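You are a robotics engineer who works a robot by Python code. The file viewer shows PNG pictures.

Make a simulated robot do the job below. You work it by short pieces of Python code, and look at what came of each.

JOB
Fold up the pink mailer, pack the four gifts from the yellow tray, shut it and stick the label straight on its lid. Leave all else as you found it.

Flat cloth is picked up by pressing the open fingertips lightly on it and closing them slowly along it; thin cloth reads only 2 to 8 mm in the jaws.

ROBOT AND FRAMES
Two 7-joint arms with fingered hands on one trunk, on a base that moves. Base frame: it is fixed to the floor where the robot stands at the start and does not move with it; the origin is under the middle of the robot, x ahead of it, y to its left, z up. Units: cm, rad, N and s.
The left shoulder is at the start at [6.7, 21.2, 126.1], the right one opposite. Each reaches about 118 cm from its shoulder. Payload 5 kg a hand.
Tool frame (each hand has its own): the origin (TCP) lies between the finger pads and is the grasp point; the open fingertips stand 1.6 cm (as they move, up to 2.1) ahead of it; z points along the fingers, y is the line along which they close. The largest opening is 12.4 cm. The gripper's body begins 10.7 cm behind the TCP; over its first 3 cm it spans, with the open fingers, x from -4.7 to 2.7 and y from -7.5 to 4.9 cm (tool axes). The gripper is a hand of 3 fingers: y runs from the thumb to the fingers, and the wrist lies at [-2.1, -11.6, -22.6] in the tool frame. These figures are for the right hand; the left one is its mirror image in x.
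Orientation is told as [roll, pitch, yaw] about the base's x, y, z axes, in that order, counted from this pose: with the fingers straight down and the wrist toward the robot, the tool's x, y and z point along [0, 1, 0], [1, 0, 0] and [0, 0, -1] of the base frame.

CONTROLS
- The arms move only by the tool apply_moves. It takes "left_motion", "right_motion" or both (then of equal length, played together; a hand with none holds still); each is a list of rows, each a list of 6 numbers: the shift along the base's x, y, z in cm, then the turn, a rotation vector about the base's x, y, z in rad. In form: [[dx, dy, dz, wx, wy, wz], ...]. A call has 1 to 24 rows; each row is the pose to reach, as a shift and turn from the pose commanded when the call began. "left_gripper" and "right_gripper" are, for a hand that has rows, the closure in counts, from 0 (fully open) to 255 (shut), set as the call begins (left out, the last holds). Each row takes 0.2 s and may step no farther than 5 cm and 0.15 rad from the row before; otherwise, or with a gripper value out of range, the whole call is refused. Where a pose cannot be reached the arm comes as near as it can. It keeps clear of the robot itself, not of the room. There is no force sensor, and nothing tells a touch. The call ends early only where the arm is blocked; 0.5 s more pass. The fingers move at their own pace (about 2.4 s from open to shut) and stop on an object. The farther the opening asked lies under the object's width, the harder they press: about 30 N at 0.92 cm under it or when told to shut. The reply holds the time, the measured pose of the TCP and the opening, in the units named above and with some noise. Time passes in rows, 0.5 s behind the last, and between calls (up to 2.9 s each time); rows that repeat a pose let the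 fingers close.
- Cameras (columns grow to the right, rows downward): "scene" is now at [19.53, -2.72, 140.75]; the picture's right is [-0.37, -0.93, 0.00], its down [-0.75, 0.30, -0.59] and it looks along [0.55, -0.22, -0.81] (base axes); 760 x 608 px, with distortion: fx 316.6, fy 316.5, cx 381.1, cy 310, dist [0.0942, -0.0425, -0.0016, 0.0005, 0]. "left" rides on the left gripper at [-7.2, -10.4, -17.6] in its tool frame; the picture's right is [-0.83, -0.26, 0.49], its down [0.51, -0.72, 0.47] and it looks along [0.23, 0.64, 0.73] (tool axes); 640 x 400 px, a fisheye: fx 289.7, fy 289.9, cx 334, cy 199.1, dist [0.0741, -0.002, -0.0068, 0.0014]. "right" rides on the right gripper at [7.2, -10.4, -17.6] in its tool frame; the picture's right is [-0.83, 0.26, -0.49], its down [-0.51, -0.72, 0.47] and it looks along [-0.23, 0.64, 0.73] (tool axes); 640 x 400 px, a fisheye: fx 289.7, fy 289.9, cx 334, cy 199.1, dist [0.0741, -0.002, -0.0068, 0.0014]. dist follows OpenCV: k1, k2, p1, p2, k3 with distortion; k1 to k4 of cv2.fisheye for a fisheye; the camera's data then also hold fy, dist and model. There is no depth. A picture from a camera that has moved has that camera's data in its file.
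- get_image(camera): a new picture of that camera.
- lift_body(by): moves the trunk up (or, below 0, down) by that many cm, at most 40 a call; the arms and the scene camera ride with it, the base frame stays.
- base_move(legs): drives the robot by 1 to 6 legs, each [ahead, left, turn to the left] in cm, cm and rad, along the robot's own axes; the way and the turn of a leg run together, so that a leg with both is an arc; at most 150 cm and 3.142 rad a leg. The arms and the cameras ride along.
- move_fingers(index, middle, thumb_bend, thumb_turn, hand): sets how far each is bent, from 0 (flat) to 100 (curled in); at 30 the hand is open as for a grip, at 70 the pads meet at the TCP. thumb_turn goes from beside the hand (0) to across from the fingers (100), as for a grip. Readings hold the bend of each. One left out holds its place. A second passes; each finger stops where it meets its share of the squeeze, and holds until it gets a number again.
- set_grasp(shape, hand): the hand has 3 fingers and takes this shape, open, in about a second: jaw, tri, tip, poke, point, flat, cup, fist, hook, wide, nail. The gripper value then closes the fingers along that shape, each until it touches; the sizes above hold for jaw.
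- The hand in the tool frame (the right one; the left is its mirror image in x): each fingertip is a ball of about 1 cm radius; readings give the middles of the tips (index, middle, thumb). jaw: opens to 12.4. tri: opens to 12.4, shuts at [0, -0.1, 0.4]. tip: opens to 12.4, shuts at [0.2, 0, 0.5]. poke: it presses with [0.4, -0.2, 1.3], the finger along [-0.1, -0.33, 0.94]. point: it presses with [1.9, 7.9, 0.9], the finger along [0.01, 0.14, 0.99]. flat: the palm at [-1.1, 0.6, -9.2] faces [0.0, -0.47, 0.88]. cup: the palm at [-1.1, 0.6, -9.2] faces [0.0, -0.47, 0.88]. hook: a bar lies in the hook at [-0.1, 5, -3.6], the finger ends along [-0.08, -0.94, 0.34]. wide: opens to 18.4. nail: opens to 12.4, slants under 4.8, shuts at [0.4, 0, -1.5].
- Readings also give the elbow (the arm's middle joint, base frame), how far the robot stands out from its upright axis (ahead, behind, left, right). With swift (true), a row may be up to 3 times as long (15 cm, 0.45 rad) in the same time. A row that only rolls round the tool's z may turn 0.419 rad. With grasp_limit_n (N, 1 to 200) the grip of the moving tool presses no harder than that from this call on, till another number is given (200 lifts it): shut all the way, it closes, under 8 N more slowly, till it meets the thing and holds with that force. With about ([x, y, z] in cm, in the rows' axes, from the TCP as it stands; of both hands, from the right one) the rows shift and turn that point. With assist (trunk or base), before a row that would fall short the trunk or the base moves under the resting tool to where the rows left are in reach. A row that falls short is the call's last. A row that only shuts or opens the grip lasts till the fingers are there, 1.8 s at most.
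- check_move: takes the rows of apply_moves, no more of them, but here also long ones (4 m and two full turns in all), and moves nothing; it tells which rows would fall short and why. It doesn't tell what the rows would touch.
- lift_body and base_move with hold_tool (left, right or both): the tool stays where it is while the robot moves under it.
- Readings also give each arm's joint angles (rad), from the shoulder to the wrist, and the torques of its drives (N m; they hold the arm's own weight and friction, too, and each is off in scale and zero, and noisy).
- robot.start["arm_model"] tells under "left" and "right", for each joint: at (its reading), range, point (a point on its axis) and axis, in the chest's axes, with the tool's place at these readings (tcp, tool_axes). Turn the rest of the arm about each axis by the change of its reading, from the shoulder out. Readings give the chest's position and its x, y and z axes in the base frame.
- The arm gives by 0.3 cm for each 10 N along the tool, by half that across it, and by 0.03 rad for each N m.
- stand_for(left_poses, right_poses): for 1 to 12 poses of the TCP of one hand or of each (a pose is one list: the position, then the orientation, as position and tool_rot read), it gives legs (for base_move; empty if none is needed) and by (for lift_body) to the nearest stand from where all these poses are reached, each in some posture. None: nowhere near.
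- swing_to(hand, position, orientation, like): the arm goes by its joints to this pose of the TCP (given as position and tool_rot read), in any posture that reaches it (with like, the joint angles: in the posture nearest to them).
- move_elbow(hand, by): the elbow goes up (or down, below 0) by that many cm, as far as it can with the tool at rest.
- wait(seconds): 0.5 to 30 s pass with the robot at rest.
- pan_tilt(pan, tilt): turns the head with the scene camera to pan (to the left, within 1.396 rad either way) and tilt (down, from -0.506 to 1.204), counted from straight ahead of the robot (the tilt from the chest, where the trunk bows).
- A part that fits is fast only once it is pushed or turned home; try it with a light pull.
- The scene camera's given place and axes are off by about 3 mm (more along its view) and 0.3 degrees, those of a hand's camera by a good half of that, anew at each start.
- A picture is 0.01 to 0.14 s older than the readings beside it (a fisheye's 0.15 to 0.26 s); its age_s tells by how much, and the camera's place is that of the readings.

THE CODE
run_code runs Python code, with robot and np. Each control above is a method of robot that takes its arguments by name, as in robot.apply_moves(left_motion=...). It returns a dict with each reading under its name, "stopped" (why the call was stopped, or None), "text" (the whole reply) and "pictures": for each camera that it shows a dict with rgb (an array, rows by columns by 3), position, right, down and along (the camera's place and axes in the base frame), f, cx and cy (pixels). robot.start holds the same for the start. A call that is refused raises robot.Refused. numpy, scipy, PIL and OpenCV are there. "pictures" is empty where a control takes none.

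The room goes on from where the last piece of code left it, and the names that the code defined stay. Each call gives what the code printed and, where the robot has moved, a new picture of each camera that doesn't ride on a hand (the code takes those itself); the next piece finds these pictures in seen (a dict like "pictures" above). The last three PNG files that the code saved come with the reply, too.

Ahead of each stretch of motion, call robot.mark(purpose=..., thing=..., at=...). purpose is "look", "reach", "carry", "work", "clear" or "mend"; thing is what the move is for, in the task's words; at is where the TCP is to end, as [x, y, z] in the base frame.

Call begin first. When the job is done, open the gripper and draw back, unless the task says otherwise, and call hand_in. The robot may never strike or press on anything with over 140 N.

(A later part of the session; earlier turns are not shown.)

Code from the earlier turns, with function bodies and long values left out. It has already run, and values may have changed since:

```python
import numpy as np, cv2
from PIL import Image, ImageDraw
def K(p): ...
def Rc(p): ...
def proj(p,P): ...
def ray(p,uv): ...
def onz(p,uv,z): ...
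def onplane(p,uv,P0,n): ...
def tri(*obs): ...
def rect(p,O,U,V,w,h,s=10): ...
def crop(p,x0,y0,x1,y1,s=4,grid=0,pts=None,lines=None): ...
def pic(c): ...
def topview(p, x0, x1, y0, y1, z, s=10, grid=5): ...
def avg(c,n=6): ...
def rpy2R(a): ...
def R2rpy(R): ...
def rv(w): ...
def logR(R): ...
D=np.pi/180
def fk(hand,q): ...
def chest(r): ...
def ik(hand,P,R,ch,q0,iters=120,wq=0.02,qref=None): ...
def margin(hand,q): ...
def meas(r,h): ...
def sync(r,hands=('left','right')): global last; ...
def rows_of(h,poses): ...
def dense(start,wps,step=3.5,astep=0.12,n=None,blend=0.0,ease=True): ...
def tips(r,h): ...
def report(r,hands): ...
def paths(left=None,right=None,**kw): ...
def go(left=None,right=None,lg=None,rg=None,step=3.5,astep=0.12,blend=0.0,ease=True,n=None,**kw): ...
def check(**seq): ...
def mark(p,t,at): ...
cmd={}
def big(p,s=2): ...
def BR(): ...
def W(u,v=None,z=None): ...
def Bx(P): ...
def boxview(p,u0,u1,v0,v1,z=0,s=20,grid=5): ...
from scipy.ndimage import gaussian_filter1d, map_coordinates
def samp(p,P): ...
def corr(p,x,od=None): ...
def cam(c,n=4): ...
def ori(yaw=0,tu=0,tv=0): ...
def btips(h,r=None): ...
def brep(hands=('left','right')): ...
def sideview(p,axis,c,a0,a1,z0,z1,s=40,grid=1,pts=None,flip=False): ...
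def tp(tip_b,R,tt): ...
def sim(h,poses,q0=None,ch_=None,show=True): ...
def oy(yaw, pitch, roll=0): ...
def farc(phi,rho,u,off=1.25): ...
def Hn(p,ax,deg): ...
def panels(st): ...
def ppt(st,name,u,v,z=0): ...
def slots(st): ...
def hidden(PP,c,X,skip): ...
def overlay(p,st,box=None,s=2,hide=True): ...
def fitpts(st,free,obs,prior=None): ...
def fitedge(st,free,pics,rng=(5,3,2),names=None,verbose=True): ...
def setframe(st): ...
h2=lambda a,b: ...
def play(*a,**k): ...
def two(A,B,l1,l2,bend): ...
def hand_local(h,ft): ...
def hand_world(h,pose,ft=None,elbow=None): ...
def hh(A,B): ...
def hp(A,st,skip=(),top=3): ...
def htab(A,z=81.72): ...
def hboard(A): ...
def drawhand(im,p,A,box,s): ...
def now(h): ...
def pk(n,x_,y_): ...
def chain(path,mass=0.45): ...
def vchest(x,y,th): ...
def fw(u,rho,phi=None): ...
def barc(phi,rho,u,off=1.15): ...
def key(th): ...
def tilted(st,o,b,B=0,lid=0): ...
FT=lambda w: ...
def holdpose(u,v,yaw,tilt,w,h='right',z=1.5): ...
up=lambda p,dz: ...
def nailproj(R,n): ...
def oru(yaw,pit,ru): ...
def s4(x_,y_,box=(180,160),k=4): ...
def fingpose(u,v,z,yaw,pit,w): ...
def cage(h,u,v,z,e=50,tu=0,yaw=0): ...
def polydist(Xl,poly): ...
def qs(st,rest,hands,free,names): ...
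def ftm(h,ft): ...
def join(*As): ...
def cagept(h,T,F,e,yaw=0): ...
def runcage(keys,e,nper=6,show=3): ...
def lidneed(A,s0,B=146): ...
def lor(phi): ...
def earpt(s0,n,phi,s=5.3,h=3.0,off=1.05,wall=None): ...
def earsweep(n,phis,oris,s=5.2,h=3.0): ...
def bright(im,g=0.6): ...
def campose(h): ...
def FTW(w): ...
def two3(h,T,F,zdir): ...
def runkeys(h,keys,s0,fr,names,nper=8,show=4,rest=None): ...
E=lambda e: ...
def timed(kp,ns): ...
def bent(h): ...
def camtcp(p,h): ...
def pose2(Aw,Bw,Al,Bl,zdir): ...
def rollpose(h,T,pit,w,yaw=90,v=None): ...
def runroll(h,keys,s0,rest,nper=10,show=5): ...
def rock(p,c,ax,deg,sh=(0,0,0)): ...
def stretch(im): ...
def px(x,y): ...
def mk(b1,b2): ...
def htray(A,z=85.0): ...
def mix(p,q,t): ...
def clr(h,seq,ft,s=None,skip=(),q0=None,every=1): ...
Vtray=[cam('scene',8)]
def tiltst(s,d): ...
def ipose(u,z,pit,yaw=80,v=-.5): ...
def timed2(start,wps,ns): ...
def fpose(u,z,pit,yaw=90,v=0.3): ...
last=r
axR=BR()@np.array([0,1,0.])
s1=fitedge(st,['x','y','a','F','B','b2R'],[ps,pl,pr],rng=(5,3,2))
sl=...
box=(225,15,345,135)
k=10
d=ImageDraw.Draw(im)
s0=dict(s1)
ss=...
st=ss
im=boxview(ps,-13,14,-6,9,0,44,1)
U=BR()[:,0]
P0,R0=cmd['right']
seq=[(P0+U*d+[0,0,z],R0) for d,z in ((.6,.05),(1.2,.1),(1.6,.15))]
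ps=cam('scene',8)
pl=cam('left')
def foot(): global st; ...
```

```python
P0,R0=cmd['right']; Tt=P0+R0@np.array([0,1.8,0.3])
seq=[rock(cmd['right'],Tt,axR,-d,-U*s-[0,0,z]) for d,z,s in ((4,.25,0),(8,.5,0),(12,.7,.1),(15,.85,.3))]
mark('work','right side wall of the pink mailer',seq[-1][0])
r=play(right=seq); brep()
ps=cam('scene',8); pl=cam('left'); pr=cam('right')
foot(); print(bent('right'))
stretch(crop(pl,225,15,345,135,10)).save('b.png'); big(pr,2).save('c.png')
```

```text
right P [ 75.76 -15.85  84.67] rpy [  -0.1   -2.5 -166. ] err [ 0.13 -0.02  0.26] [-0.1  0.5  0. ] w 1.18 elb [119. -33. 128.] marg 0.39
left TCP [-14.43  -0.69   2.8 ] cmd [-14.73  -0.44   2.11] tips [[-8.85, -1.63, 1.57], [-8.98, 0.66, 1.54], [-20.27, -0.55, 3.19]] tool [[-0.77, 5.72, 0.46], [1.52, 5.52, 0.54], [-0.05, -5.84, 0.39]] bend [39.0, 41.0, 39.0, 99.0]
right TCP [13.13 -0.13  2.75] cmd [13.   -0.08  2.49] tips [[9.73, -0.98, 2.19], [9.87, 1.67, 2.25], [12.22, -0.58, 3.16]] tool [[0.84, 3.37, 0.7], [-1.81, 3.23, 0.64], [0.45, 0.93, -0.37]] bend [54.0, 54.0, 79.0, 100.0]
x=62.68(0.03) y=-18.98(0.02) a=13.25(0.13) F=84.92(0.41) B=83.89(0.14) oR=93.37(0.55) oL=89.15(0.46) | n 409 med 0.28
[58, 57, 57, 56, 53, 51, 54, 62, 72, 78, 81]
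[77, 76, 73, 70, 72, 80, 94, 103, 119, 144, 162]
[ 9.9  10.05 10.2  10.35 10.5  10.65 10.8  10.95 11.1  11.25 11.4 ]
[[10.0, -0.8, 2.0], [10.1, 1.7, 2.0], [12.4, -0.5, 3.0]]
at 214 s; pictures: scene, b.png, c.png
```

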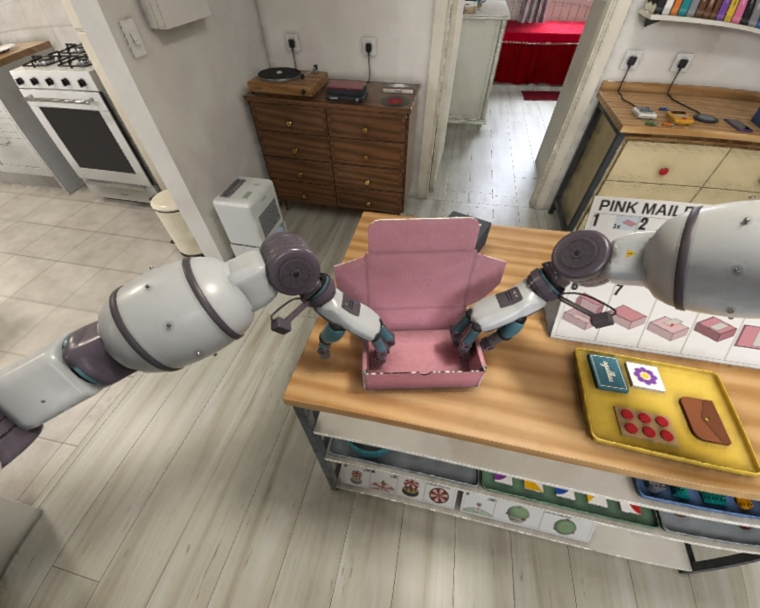

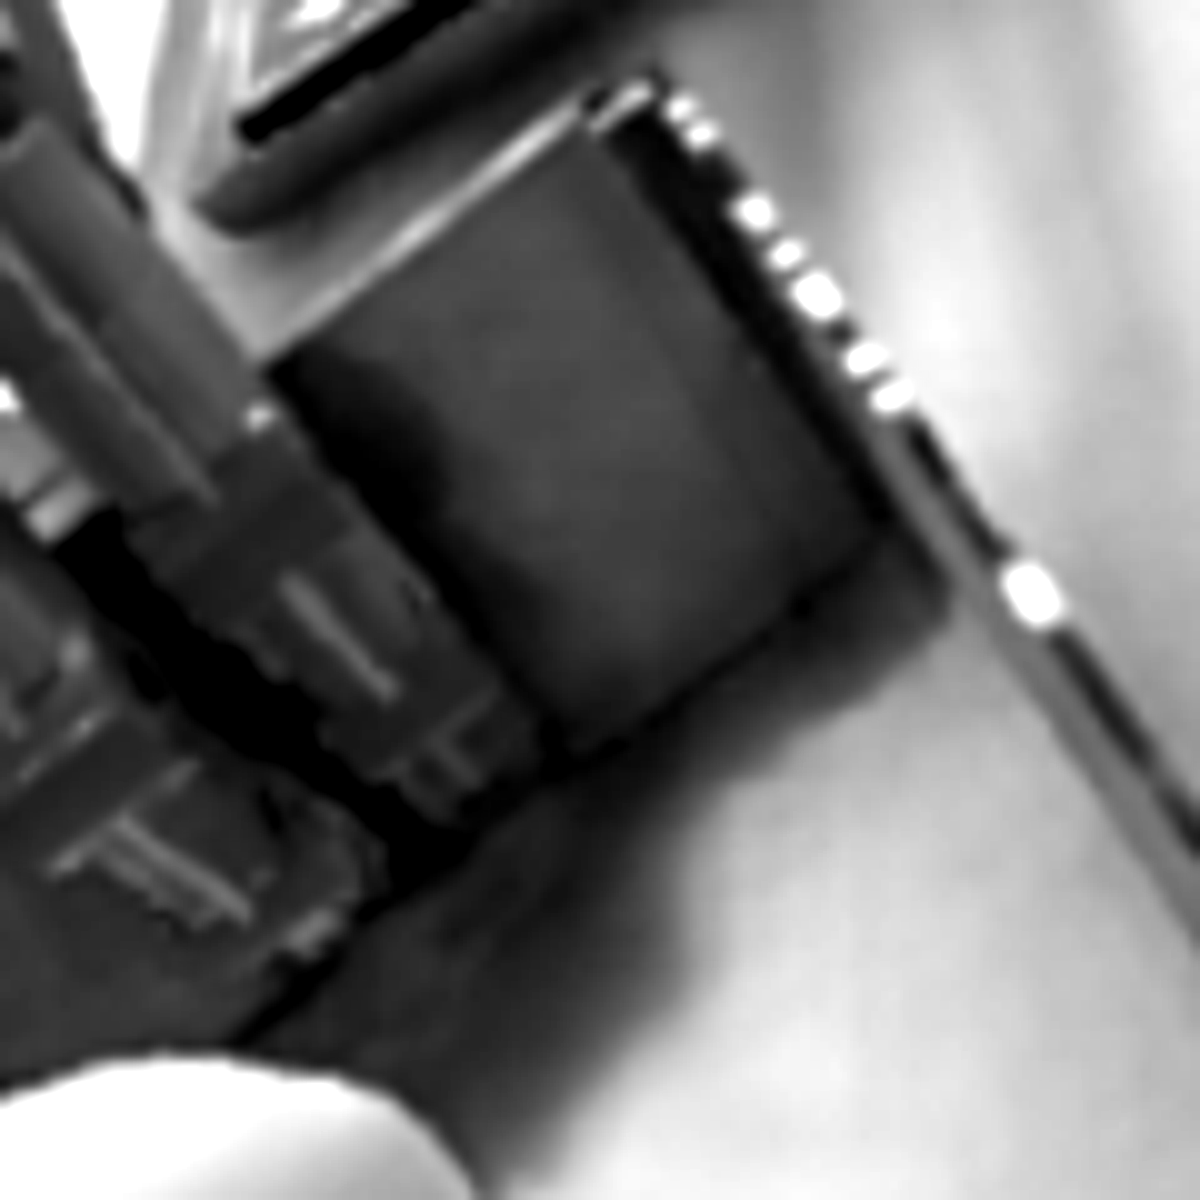

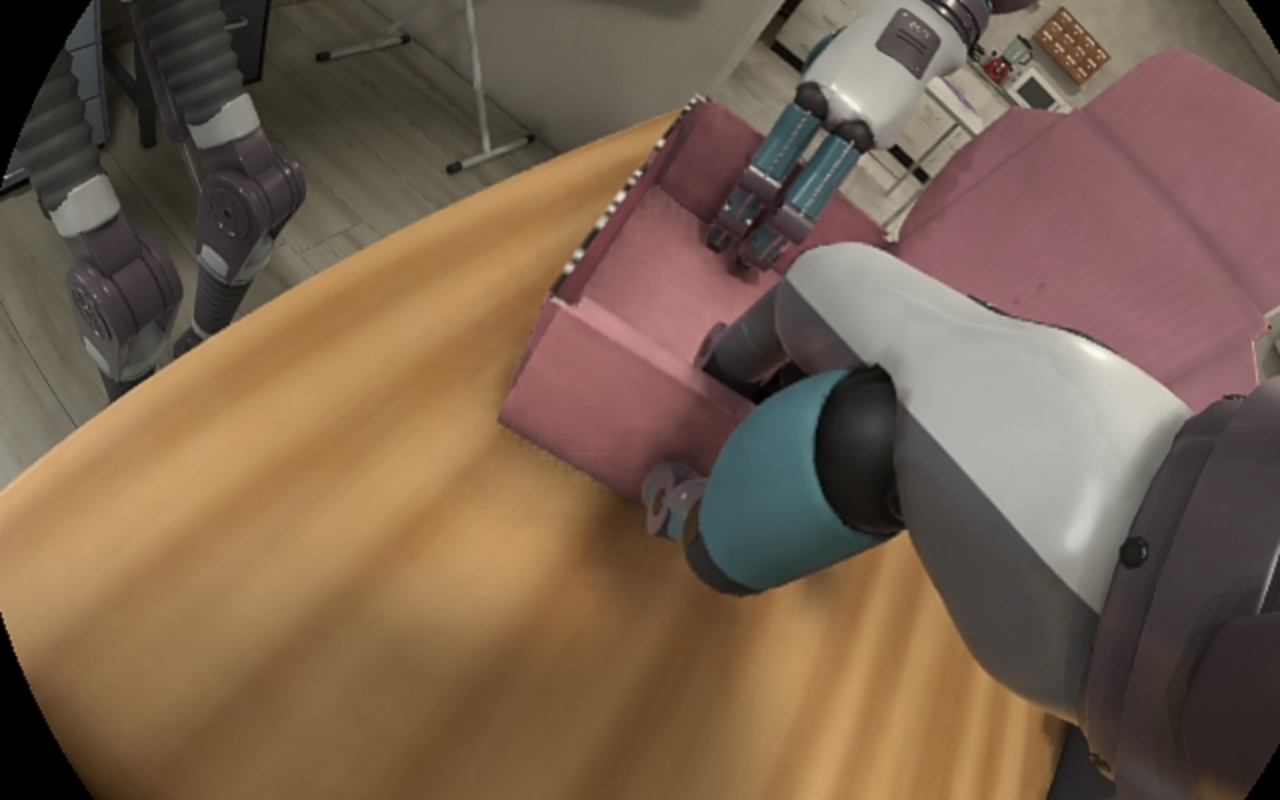

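```python
pt=cam('scene',16); Vtray.append(pt)
topview(pt,94,128,-35,-8,82.3,40,2).save('a.png'); crop(pt,565,340,760,480,7,10).save('b.png')
pl=cam('left',8); crop(pl,225,0,330,60,10,10).save('c.png')
print(pt['position'],pl['position'])
```

```text
[ 62.68495794 -58.45371422 141.84654002] [ 42.53910113 -32.08672404 103.49782638]
at 214 s; pictures: a.png, b.png, c.png
```

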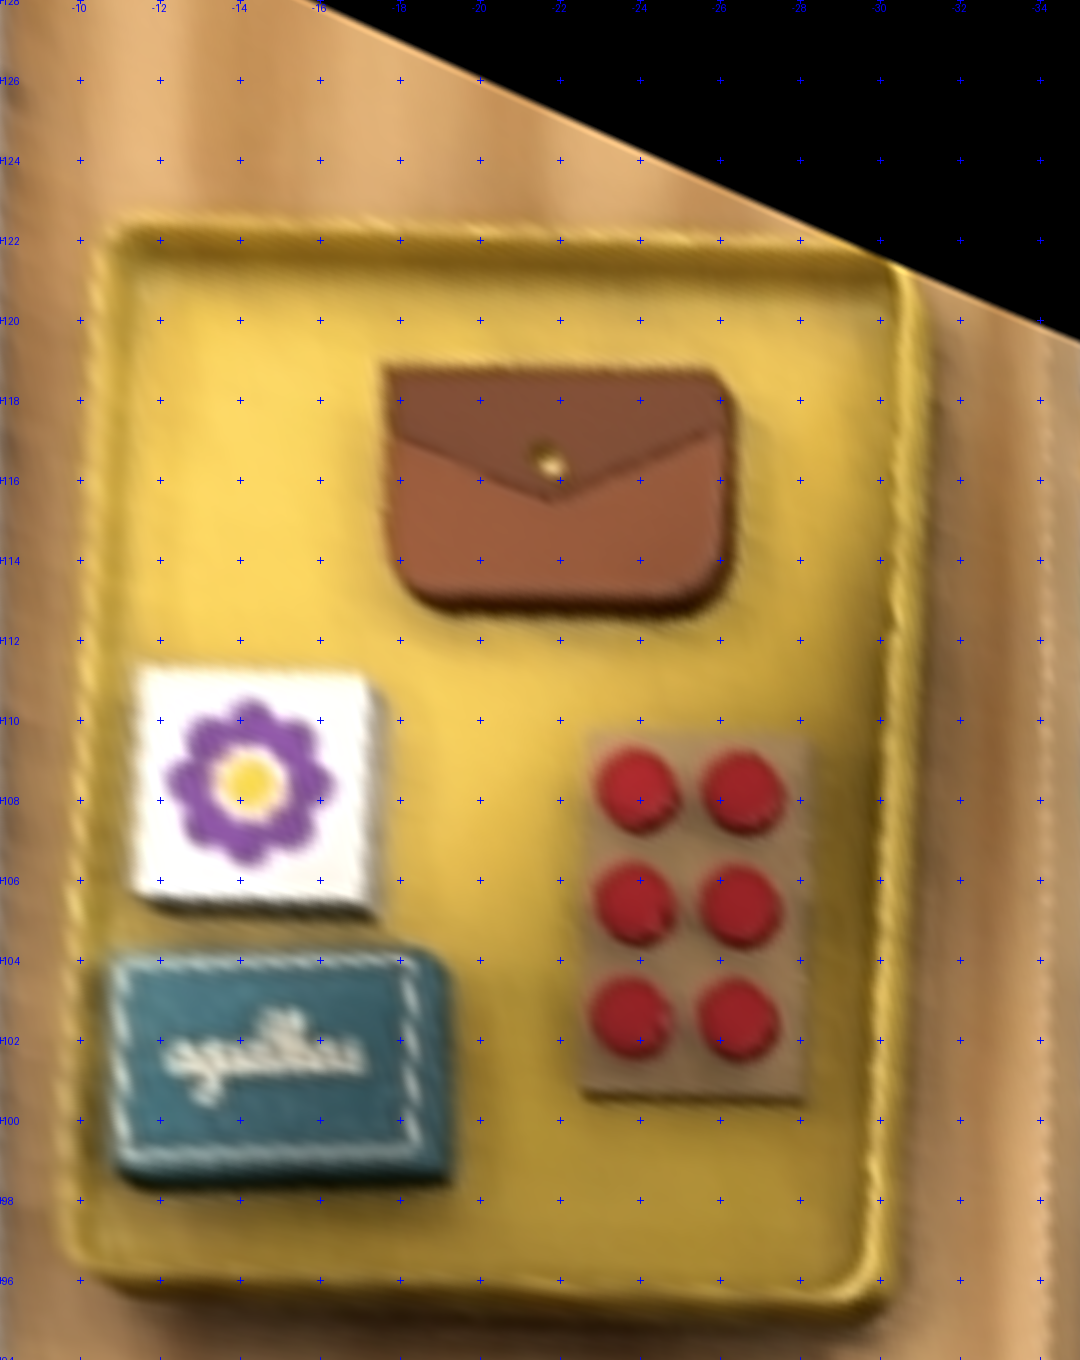

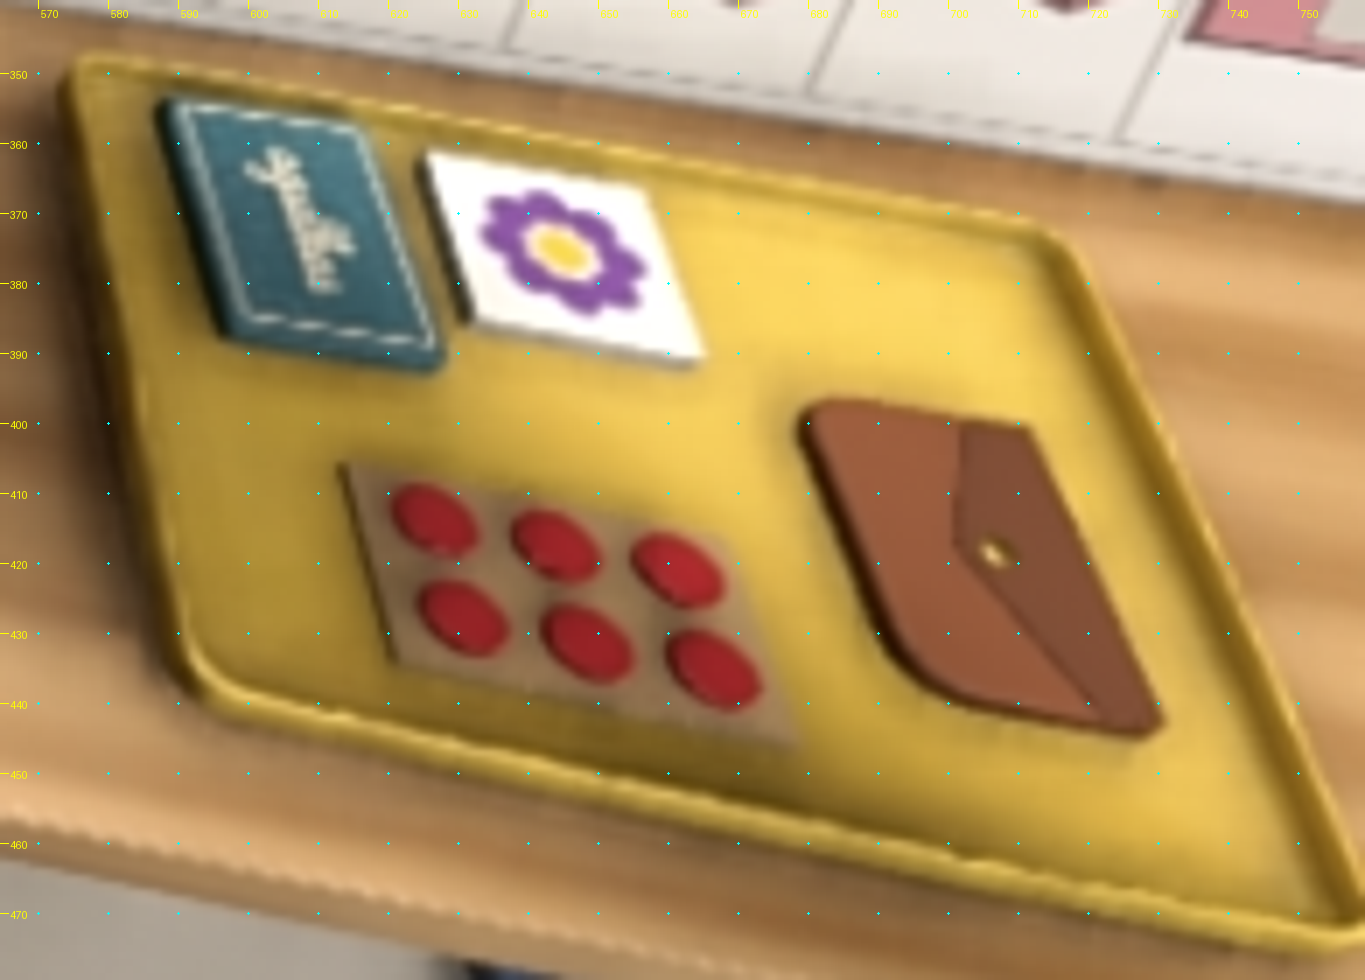

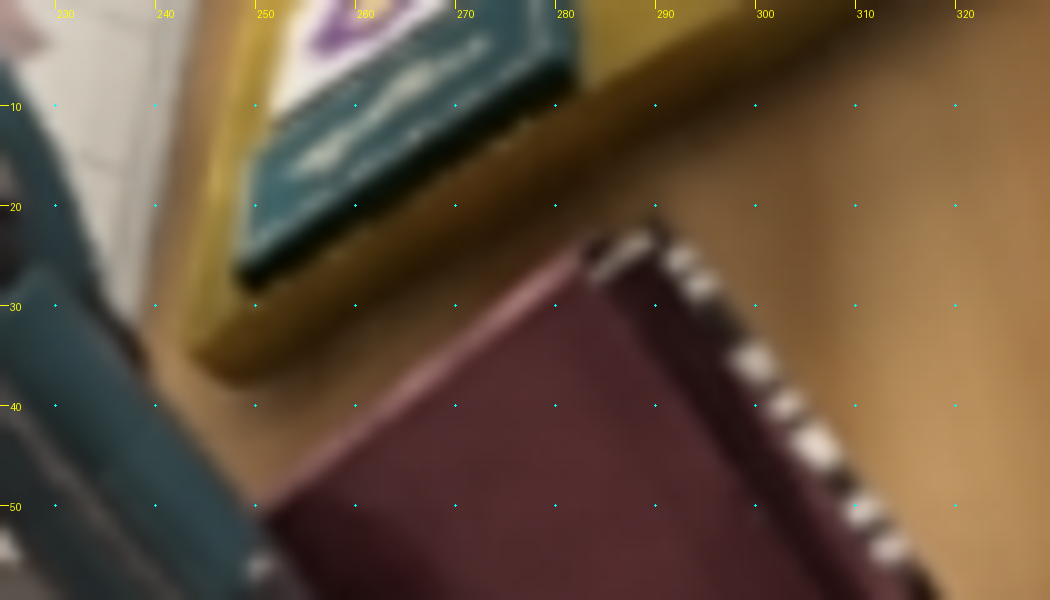

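```python
P0,R0=cmd['right']
wp=[(P0-U*.6+[0,0,.3],R0),(P0-U*1.7+[0,0,1.2],R0),(P0-U*1.7+[0,0,9.5],R0)]
seq=timed2(cmd['right'],wp,[1,2,3])
mark('clear','right side wall of the pink mailer',seq[-1][0])
r=play(right=seq,rg=180); brep()
ps=cam('scene',8); pl=cam('left'); pr=cam('right')
foot()
crop(ps,300,260,540,420,5).save('a.png'); bright(crop(pl,200,0,400,200,6)).save('b.png'); big(pr,2).save('c.png')
```

```text
right P [ 74.05 -16.35  94.19] rpy [   0.1   -1.8 -166.2] err [ 0.07 -0.11  0.28] [-0.  -0.2 -0.2] w 5.53 elb [120. -34. 132.] marg 0.39
left TCP [-14.34  -0.64   2.83] cmd [-14.4   -0.52   2.11] tips [[-8.75, -1.5, 1.6], [-8.52, 0.75, 1.53], [-20.18, -0.57, 3.23]] tool [[-0.77, 5.72, 0.46], [1.49, 5.92, 0.52], [-0.05, -5.84, 0.39]] bend [39.0, 39.0, 39.0, 99.0]
right TCP [11.68 -0.04 12.27] cmd [11.63  0.08 11.99] tips [[7.95, -0.93, 11.86], [7.91, 1.45, 11.91], [15.48, 0.05, 11.78]] tool [[0.85, 3.72, 0.53], [-1.53, 3.74, 0.48], [-0.06, -3.82, 0.37]] bend [52.0, 52.0, 52.0, 100.0]
x=62.22(0.03) y=-19.03(0.02) a=13.59(0.15) F=85.45(0.49) B=83.77(0.15) oR=90.02(0.41) oL=88.94(0.58) | n 392 med 0.44
[67, 63, 59, 53, 50, 53, 63, 74, 81, 86, 91]
[83, 83, 83, 81, 82, 85, 98, 109, 120, 131, 152]
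[ 9.9  10.05 10.2  10.35 10.5  10.65 10.8  10.95 11.1  11.25 11.4 ]
at 216 s; pictures: scene, a.png, b.png, c.png
```

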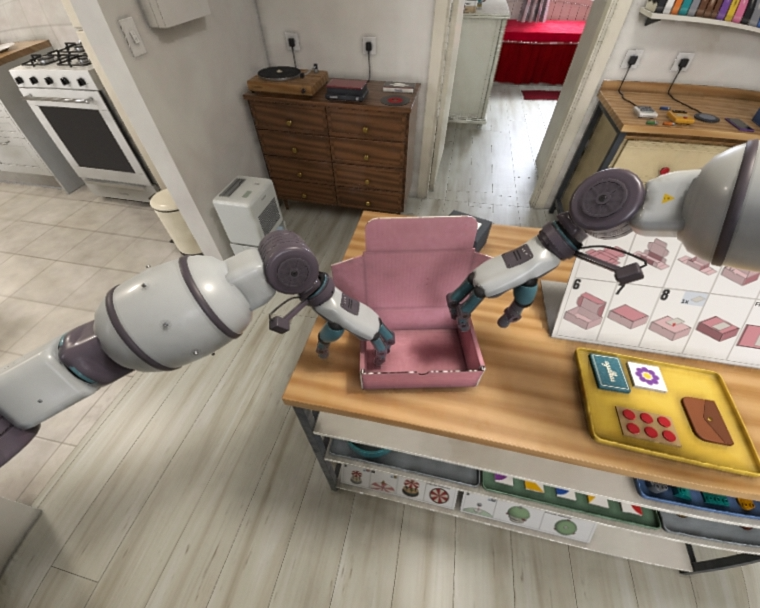

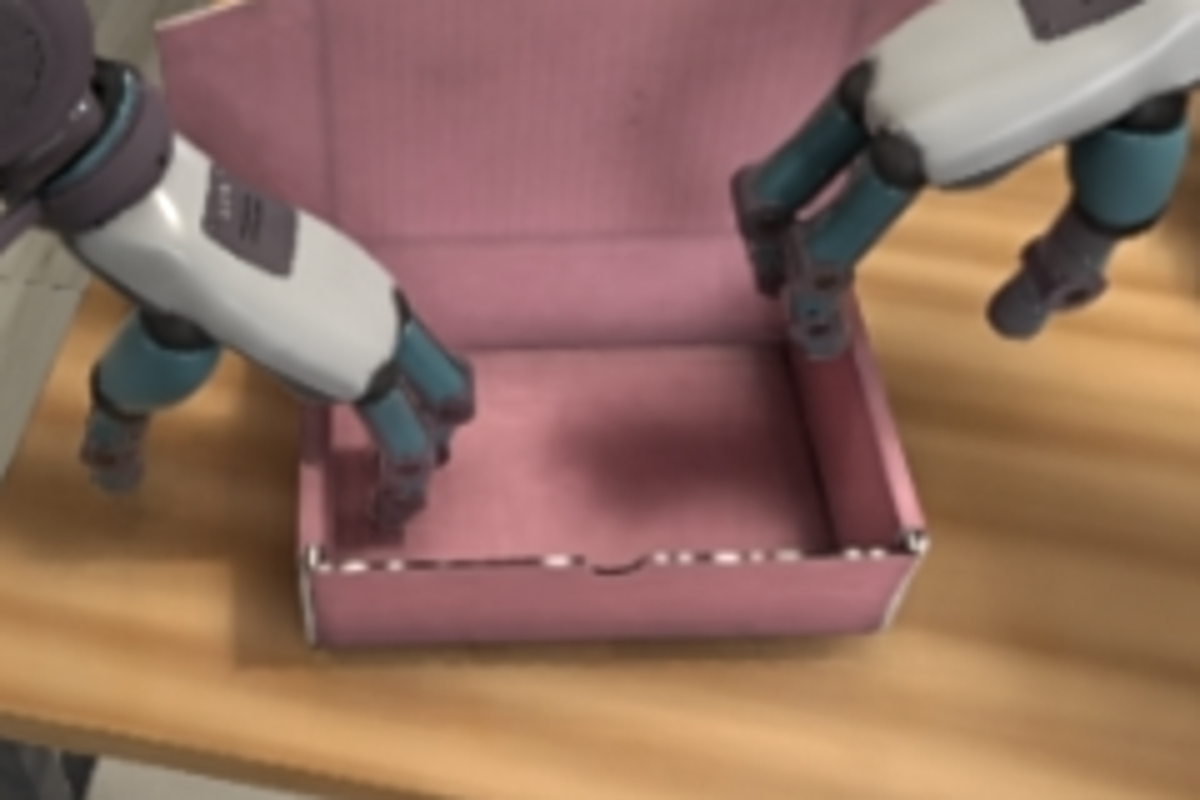

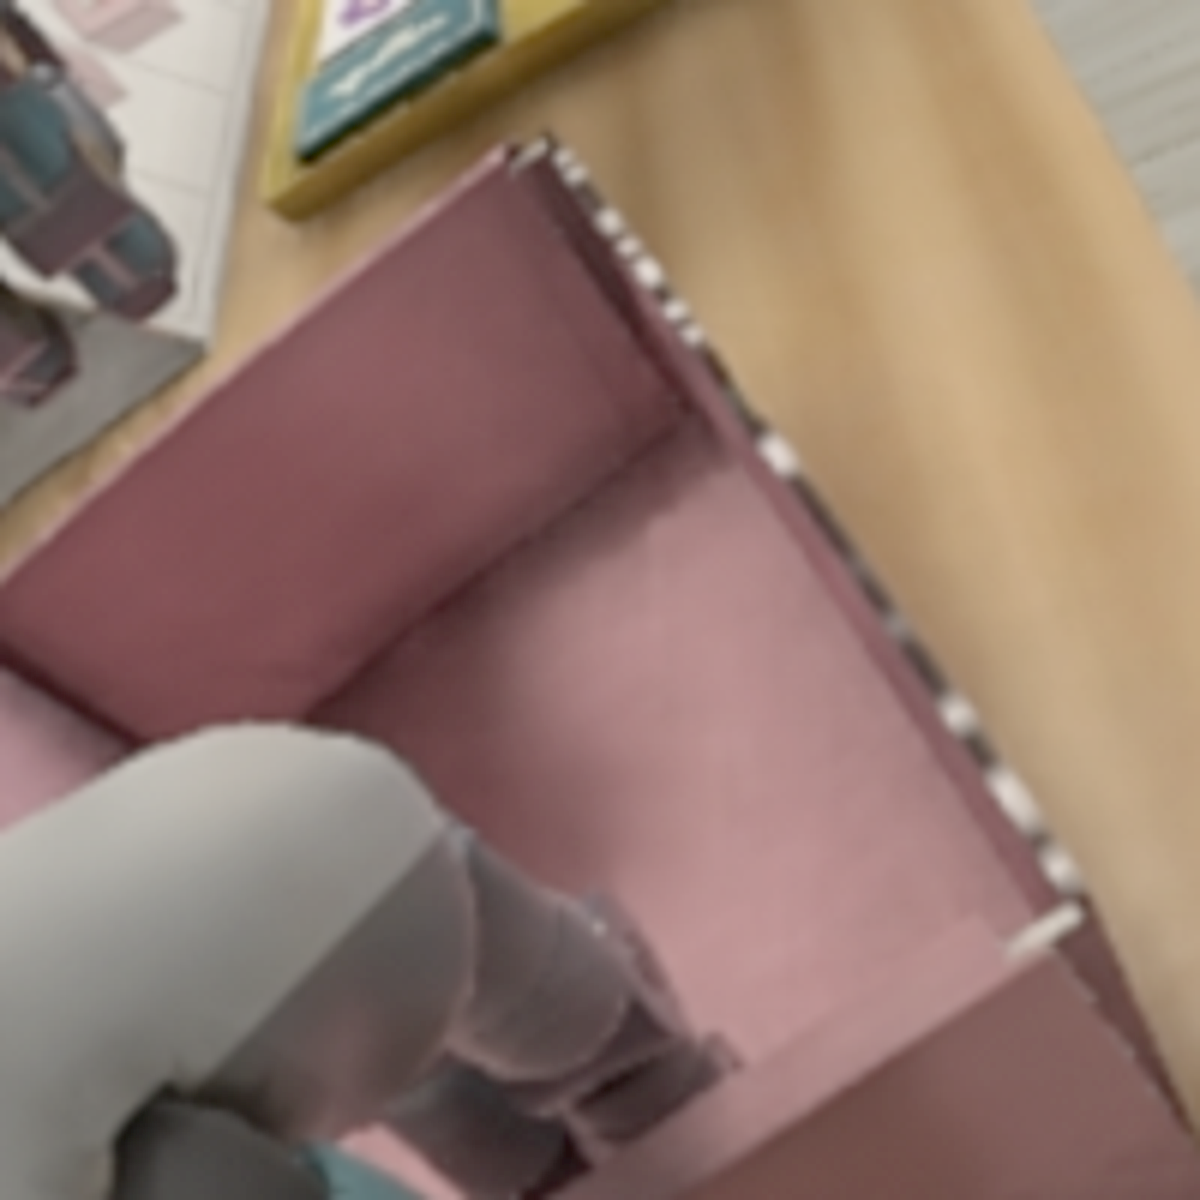

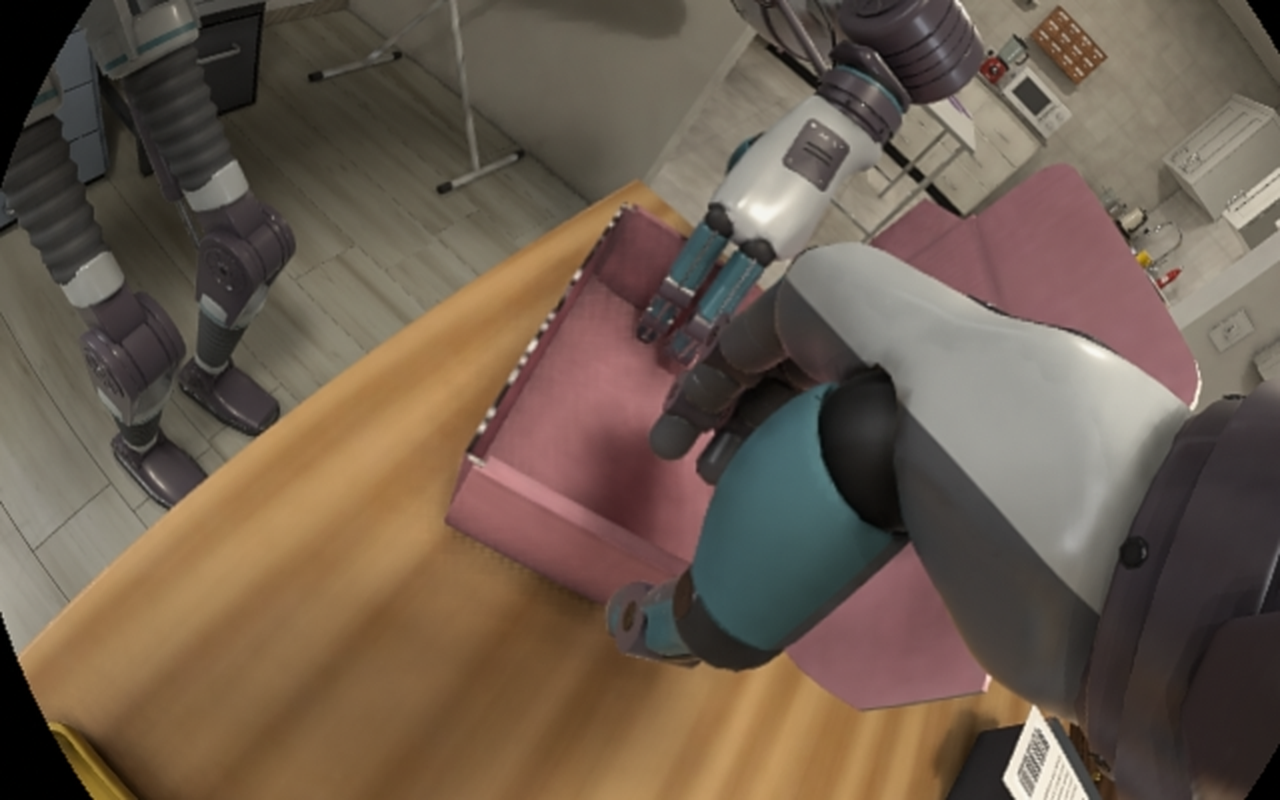

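```python
st.update(oR=89.5,b1R=90,b2R=88,eFR=90,eBR=90); setframe(st)
def Rw(yaw,pit=0):
    """world: yaw 0 = tool y along +y, +90 = along -x; pit>0 lowers the wrist"""
    R=np.array([[-1,0,0],[0,1,0],[0,0,-1.]]); return rv([0,0,yaw*D])@rv([pit*D,0,0])@R
print(np.abs(Rw(90+st['a'],14)-rollpose('right',(20,5),14,0,90,0)[1]).max())
hov=(np.array([115.7,-22.1,91.0]),Rw(90,0))
seqR=dense(cmd['right'],[(np.array([95,-19.5,95.]),mix(cmd['right'],hov,.5)[1]),hov],step=4.2,blend=6)
PL,RL=cmd['left']; U=BR()[:,0]; Vv=BR()[:,1]
RLn=rollpose('left',(12,3),15,5,90,0)[1]
seqL=dense(cmd['left'],[(PL+[0,0,8.5]+U*1.5,RL),(W(-22,-2,12.5),RLn)],n=len(seqR),blend=2)
q=clr('right',seqR,FTW(5.5),every=3); q=clr('left',seqL,last['left_fingertips'],every=2)
r=check(left=seqL,right=seqR)
```

```text
3.0531133177191805e-16
0 [13.2 -0.5 12.1] ik 0.0 m 0.38 2 [(3.5, 'index', 'brR'), (3.5, 'index', 'iR')] tab (10.6, 'thumb') tray (17.3, 'thumb') brd (15.0, 'wrist')
3 [24.  -5.  12.7] ik 0.0 m 0.34 2 [(8.8, 'index', 'brR'), (8.8, 'index', 'oR')] tab (11.3, 'thumb') tray (9.3, 'thumb') brd (13.4, 'thumb')
6 [35.6 -9.6 12.2] ik 0.0 m 0.33 2 [(18.9, 'index', 'oR'), (19.0, 'index', 'brR')] tab (10.9, 'thumb') tray (7.6, 'thumb') brd (14.3, 'middle')
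9 [ 47.  -14.    9.9] ik 0.0 m 0.35 2 [(30.1, 'middle', 'brR'), (30.1, 'middle', 'oR')] tab (8.6, 'thumb') tray (5.3, 'thumb') brd (14.2, 'middle')
11 [ 51.3 -15.5   9.1] ik 0.0 m 0.36 2 [(34.2, 'middle', 'oR'), (34.3, 'middle', 'brR')] tab (7.8, 'thumb') tray (4.5, 'thumb') brd (14.2, 'middle')
0 [-13.9  -0.5   2.7] ik 0.0 m 0.52 3 [(0.2, 'middle', 'base'), (0.3, 'index', 'base')] tab (0.4, 'middle') tray (39.0, 'middle') brd (37.8, 'middle')
2 [-13.2  -0.5   6.4] ik 0.0 m 0.5 3 [(2.2, 'index', 'iL'), (2.5, 'middle', 'iL')] tab (4.1, 'middle') tray (38.7, 'index') brd (37.8, 'middle')
4 [-12.9  -0.6  10. ] ik 0.0 m 0.48 3 [(2.9, 'index', 'brL'), (2.9, 'index', 'iL')] tab (7.8, 'middle') tray (38.9, 'index') brd (38.2, 'middle')
6 [-15.5  -1.   11.2] ik 0.0 m 0.44 3 [(2.4, 'index', 'brL'), (2.4, 'index', 'iL')] tab (9.7, 'middle') tray (41.8, 'index') brd (41.3, 'middle')
8 [-18.7  -1.5  11.8] ik 0.0 m 0.43 3 [(3.6, 'middle', 'brL'), (3.6, 'middle', 'oL')] tab (9.9, 'thumb') tray (45.2, 'index') brd (44.9, 'middle')
10 [-21.6  -1.9  12.4] ik 0.0 m 0.44 3 [(6.1, 'middle', 'brL'), (6.1, 'middle', 'oL')] tab (9.8, 'thumb') tray (48.2, 'index') brd (48.1, 'middle')
11 [-22.   -2.   12.5] ik 0.0 m 0.44 3 [(6.5, 'middle', 'brL'), (6.5, 'middle', 'oL')] tab (9.8, 'thumb') tray (48.6, 'index') brd (48.6, 'middle')
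every row is in reach
left fingertips at the last pose, as now bent (base frame): [[47.0, -25.8, 95.5], [46.6, -23.5, 95.6], [36.0, -27.7, 92.6]]
right fingertips at the last pose, as now bent (base frame): [[112.0, -23.0, 90.6], [112.0, -20.5, 90.6], [119.5, -22.1, 90.7]]
at 216 s; pictures: scene
```

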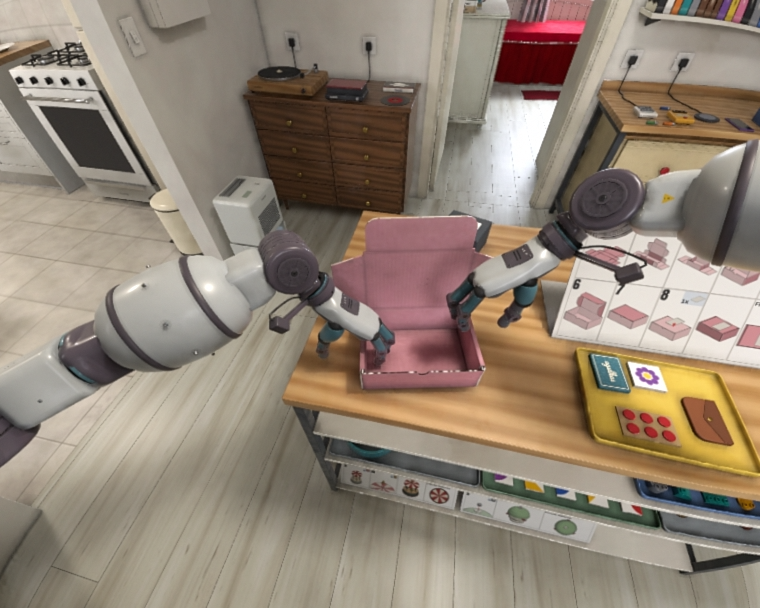

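```python
mark('reach','brown purse (gift)',hov[0])
r=play(left=seqL,right=seqR,rg=140); brep()
ps=cam('scene',8); pr=cam('right',10); Vtray.append(pr); pr1=pr
big(pr,2).save('c.png'); topview(pr,94,128,-35,-8,82.3,40,2).save('a.png')
```

```text
left P [ 41.47 -26.42  94.62] rpy [ -0.2 -15.   13.6] err [ 0.17 -0.28  0.2 ] [-0.2 -0.1 -0.1] w 9.57 elb [  2. -66. 106.] marg 0.44
right P [115.46 -21.99  91.07] rpy [ -0.1  -0.1 179.7] err [-0.24  0.11  0.07] [ 0.1  0.1 -0.3] w 8.2 elb [134. -63. 123.] marg 0.45
left TCP [-21.9   -2.31  12.7 ] cmd [-22.   -2.   12.5] tips [[-16.26, -3.08, 13.74], [-16.27, -0.7, 13.67], [-27.44, -2.36, 10.81]] tool [[-0.77, 5.72, 0.46], [1.61, 5.69, 0.51], [-0.05, -5.84, 0.39]] bend [39.0, 39.0, 39.0, 99.0]
right TCP [ 51.06 -15.38   9.15] cmd [ 51.26 -15.55   9.08] tips [[45.86, -14.95, 8.69], [46.43, -12.59, 8.64], [56.2, -16.59, 8.8]] tool [[0.83, 5.15, 0.46], [-1.6, 5.16, 0.52], [-0.07, -5.28, 0.34]] bend [43.0, 44.0, 44.0, 99.0]
at 220 s; pictures: scene, c.png, a.png
```

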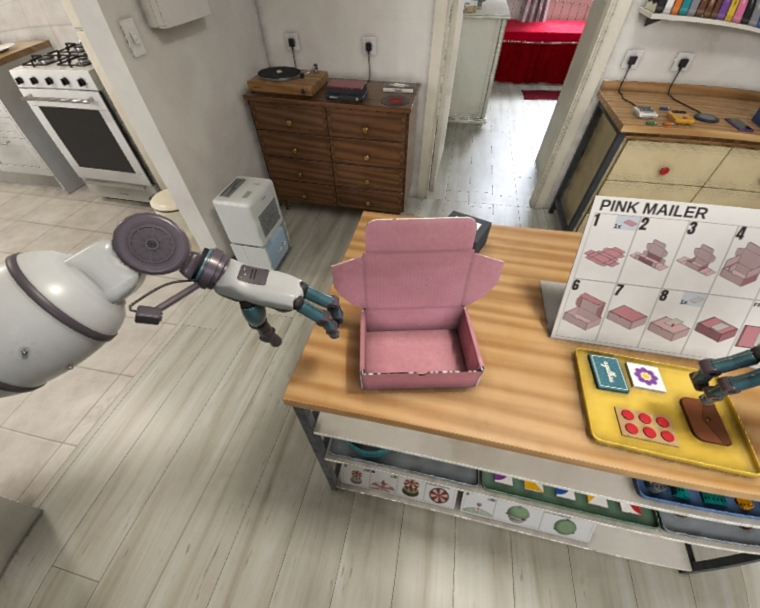

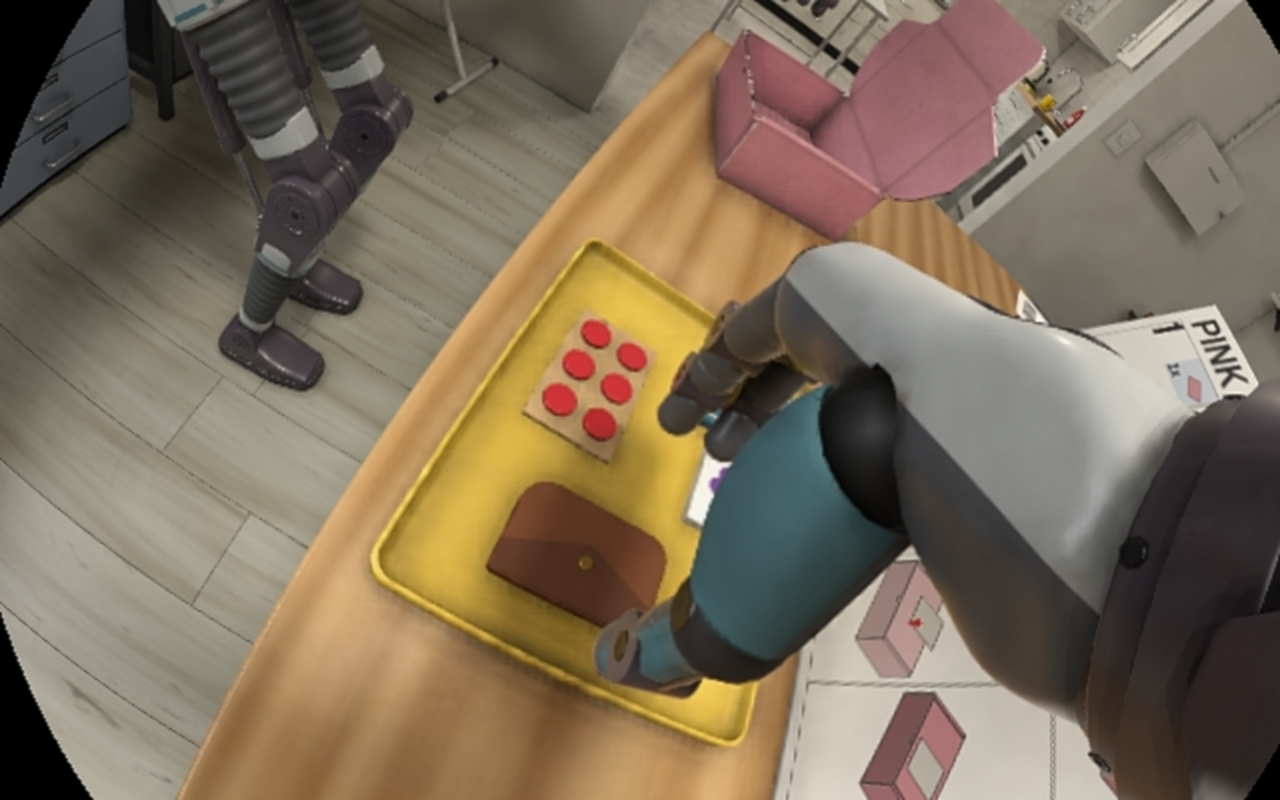

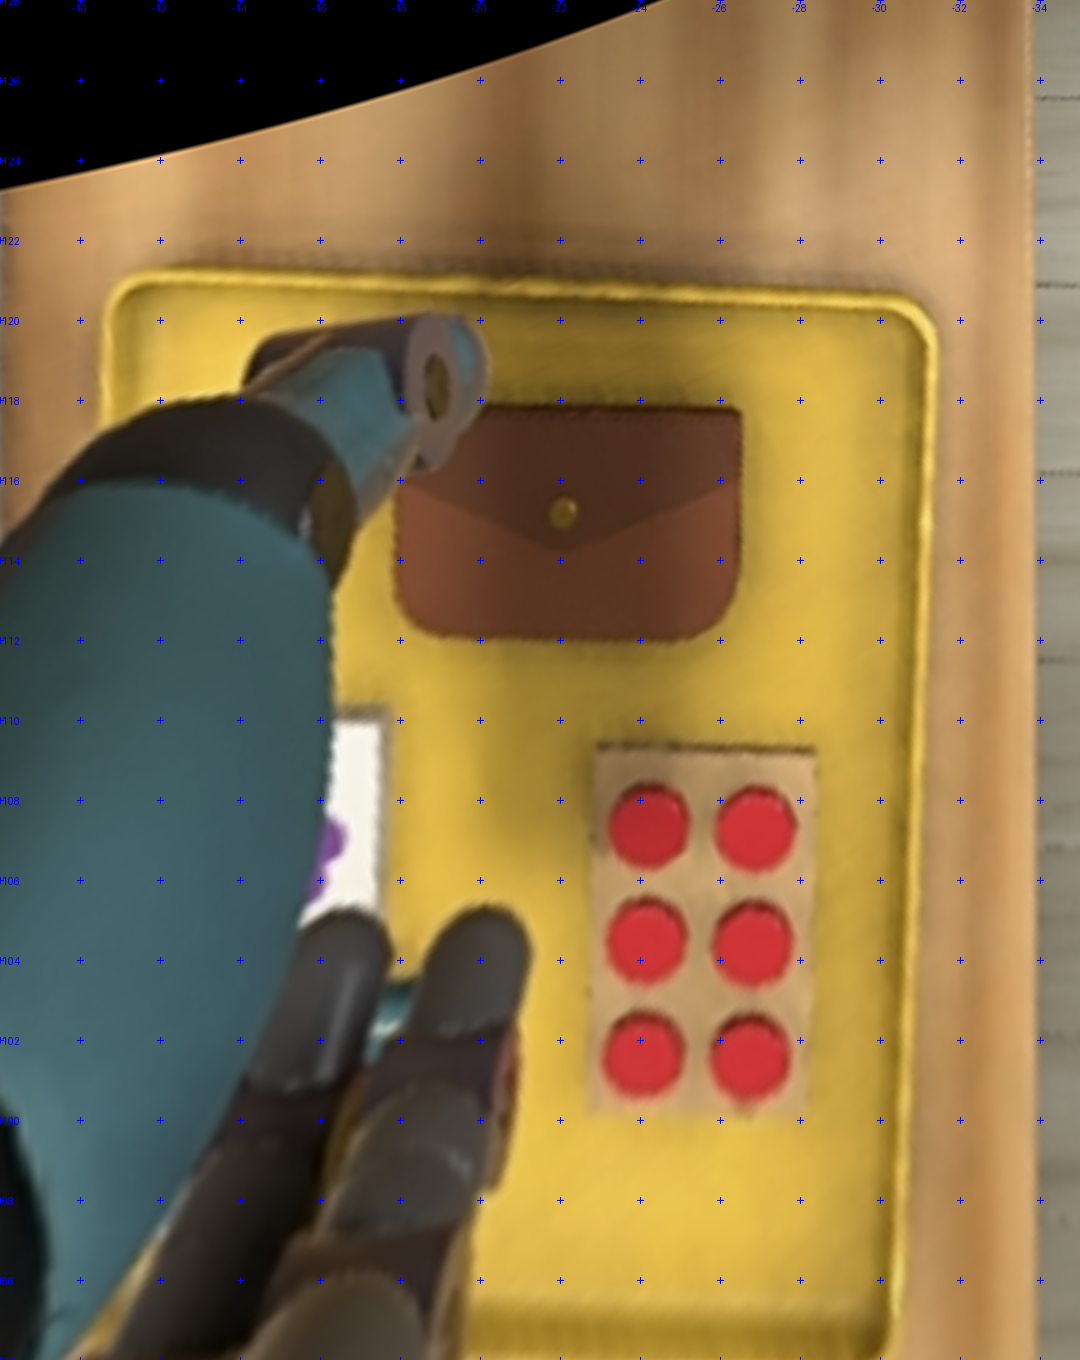

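```python
def tv(p,a,b,z=82.3,x1=128,y1=-8,s=40): return proj(p,np.array([x1-b/s,y1-a/s,z]))
F={'flap tip':((555,502),(563,550)),'snap':((548,460),(563,514)),'purse corner':((712,370),(741,414)),
 'b1':((636,787),(649,829)),'b2':((743,790),(755,832)),'b3':((633,900),(646,943)),'b4':((739,903),(752,946)),'b5':((629,1015),(643,1056)),'b6':((736,1017),(750,1059)),
 'card NL':((803,1098),(808,1117)),'card FL':((583,1094),(589,1112)),'card NR':((812,735),(817,752)),'tile NR':((368,672),(382,720))}
for k,(a,b) in F.items():
    X,e=tri((pt,tv(pt,*a)),(pr1,tv(pr1,*b))); print(k,X.round(2),np.round(e,1))
crop(pr1,235,145,365,325,7).save('a.png'); print(pr1['position'])
```

```text
flap tip [114.67 -22.37  83.19] [0.3 0.5]
snap [115.57 -22.35  83.33] [0.1 0.1]
purse corner [117.89 -26.48  83.24] [1.1 1.8]
b1 [107.78 -24.34  83.02] [0.1 0.2]
b2 [107.71 -26.95  83.01] [0. 0.]
b3 [104.99 -24.26  83.01] [0.2 0.2]
b4 [104.92 -26.86  83.01] [0.1 0.1]
b5 [102.18 -24.16  82.96] [0.3 0.4]
b6 [102.13 -26.79  82.97] [0.2 0.2]
card NL [100.37 -28.22  82.6 ] [0. 0.]
card FL [100.47 -22.77  82.59] [0.1 0.2]
card NR [109.39 -28.44  82.6 ] [0.1 0.1]
tile NR [110.49 -17.86  83.16] [0.3 0.6]
[126.16132898 -29.39339691 108.92441539]
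at 220 s; pictures: a.png
```

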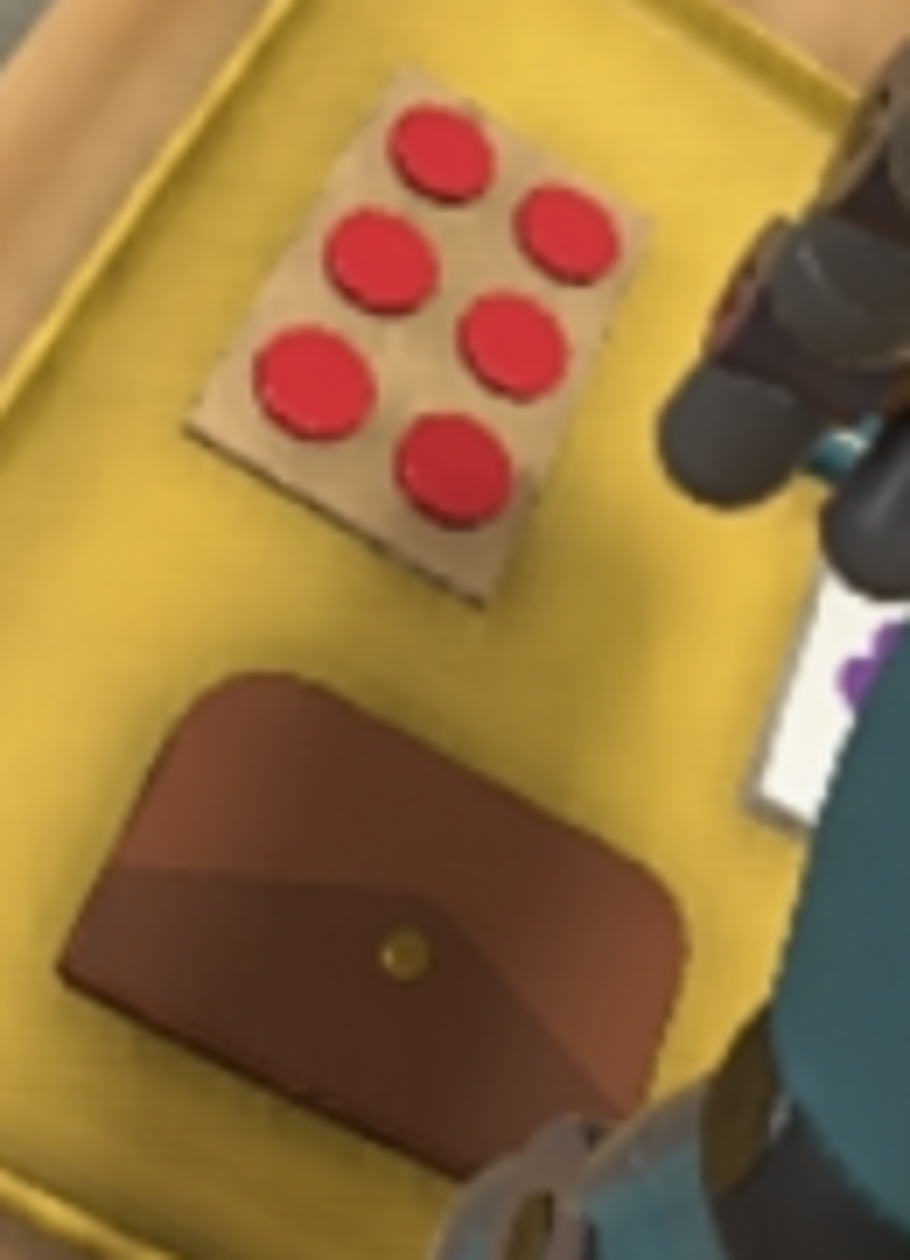

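```python
def cw(w): return int(round(255*(1-w/18.4)))
g=(np.array([115.3,-22.35,84.0]),Rw(89.5))
seq=timed2(cmd['right'],[(g[0]+[0,0,4.2],g[1]),(g[0]+[0,0,1.8],g[1]),(g[0]+[0,0,.5],g[1]),g],[1,1,1,1])
mark('reach','brown purse (gift)',g[0])
r=play(right=seq,rg=cw(6.55)); print(tips(r,'right').round(2), r['right_joint torques'])
ps=cam('scene',4); pr=cam('right',6)
crop(pr,200,130,440,400,4).save('a.png'); crop(ps,640,360,760,470,8).save('b.png')
```

```text
right P [115.19 -22.33  84.01] rpy [  0.   -0.2 179.2] err [-0.11  0.02  0.01] [ 0.   0.2 -0.3] w 6.37 elb [133. -61. 124.] marg 0.4
[[111.03 -23.12  83.58]
 [110.99 -20.76  83.53]
 [119.42 -22.38  83.68]] [16.92, -6.18, 13.12, 0.6, 0.82, 0.28, -0.12]
at 221 s; pictures: scene, a.png, b.png
```

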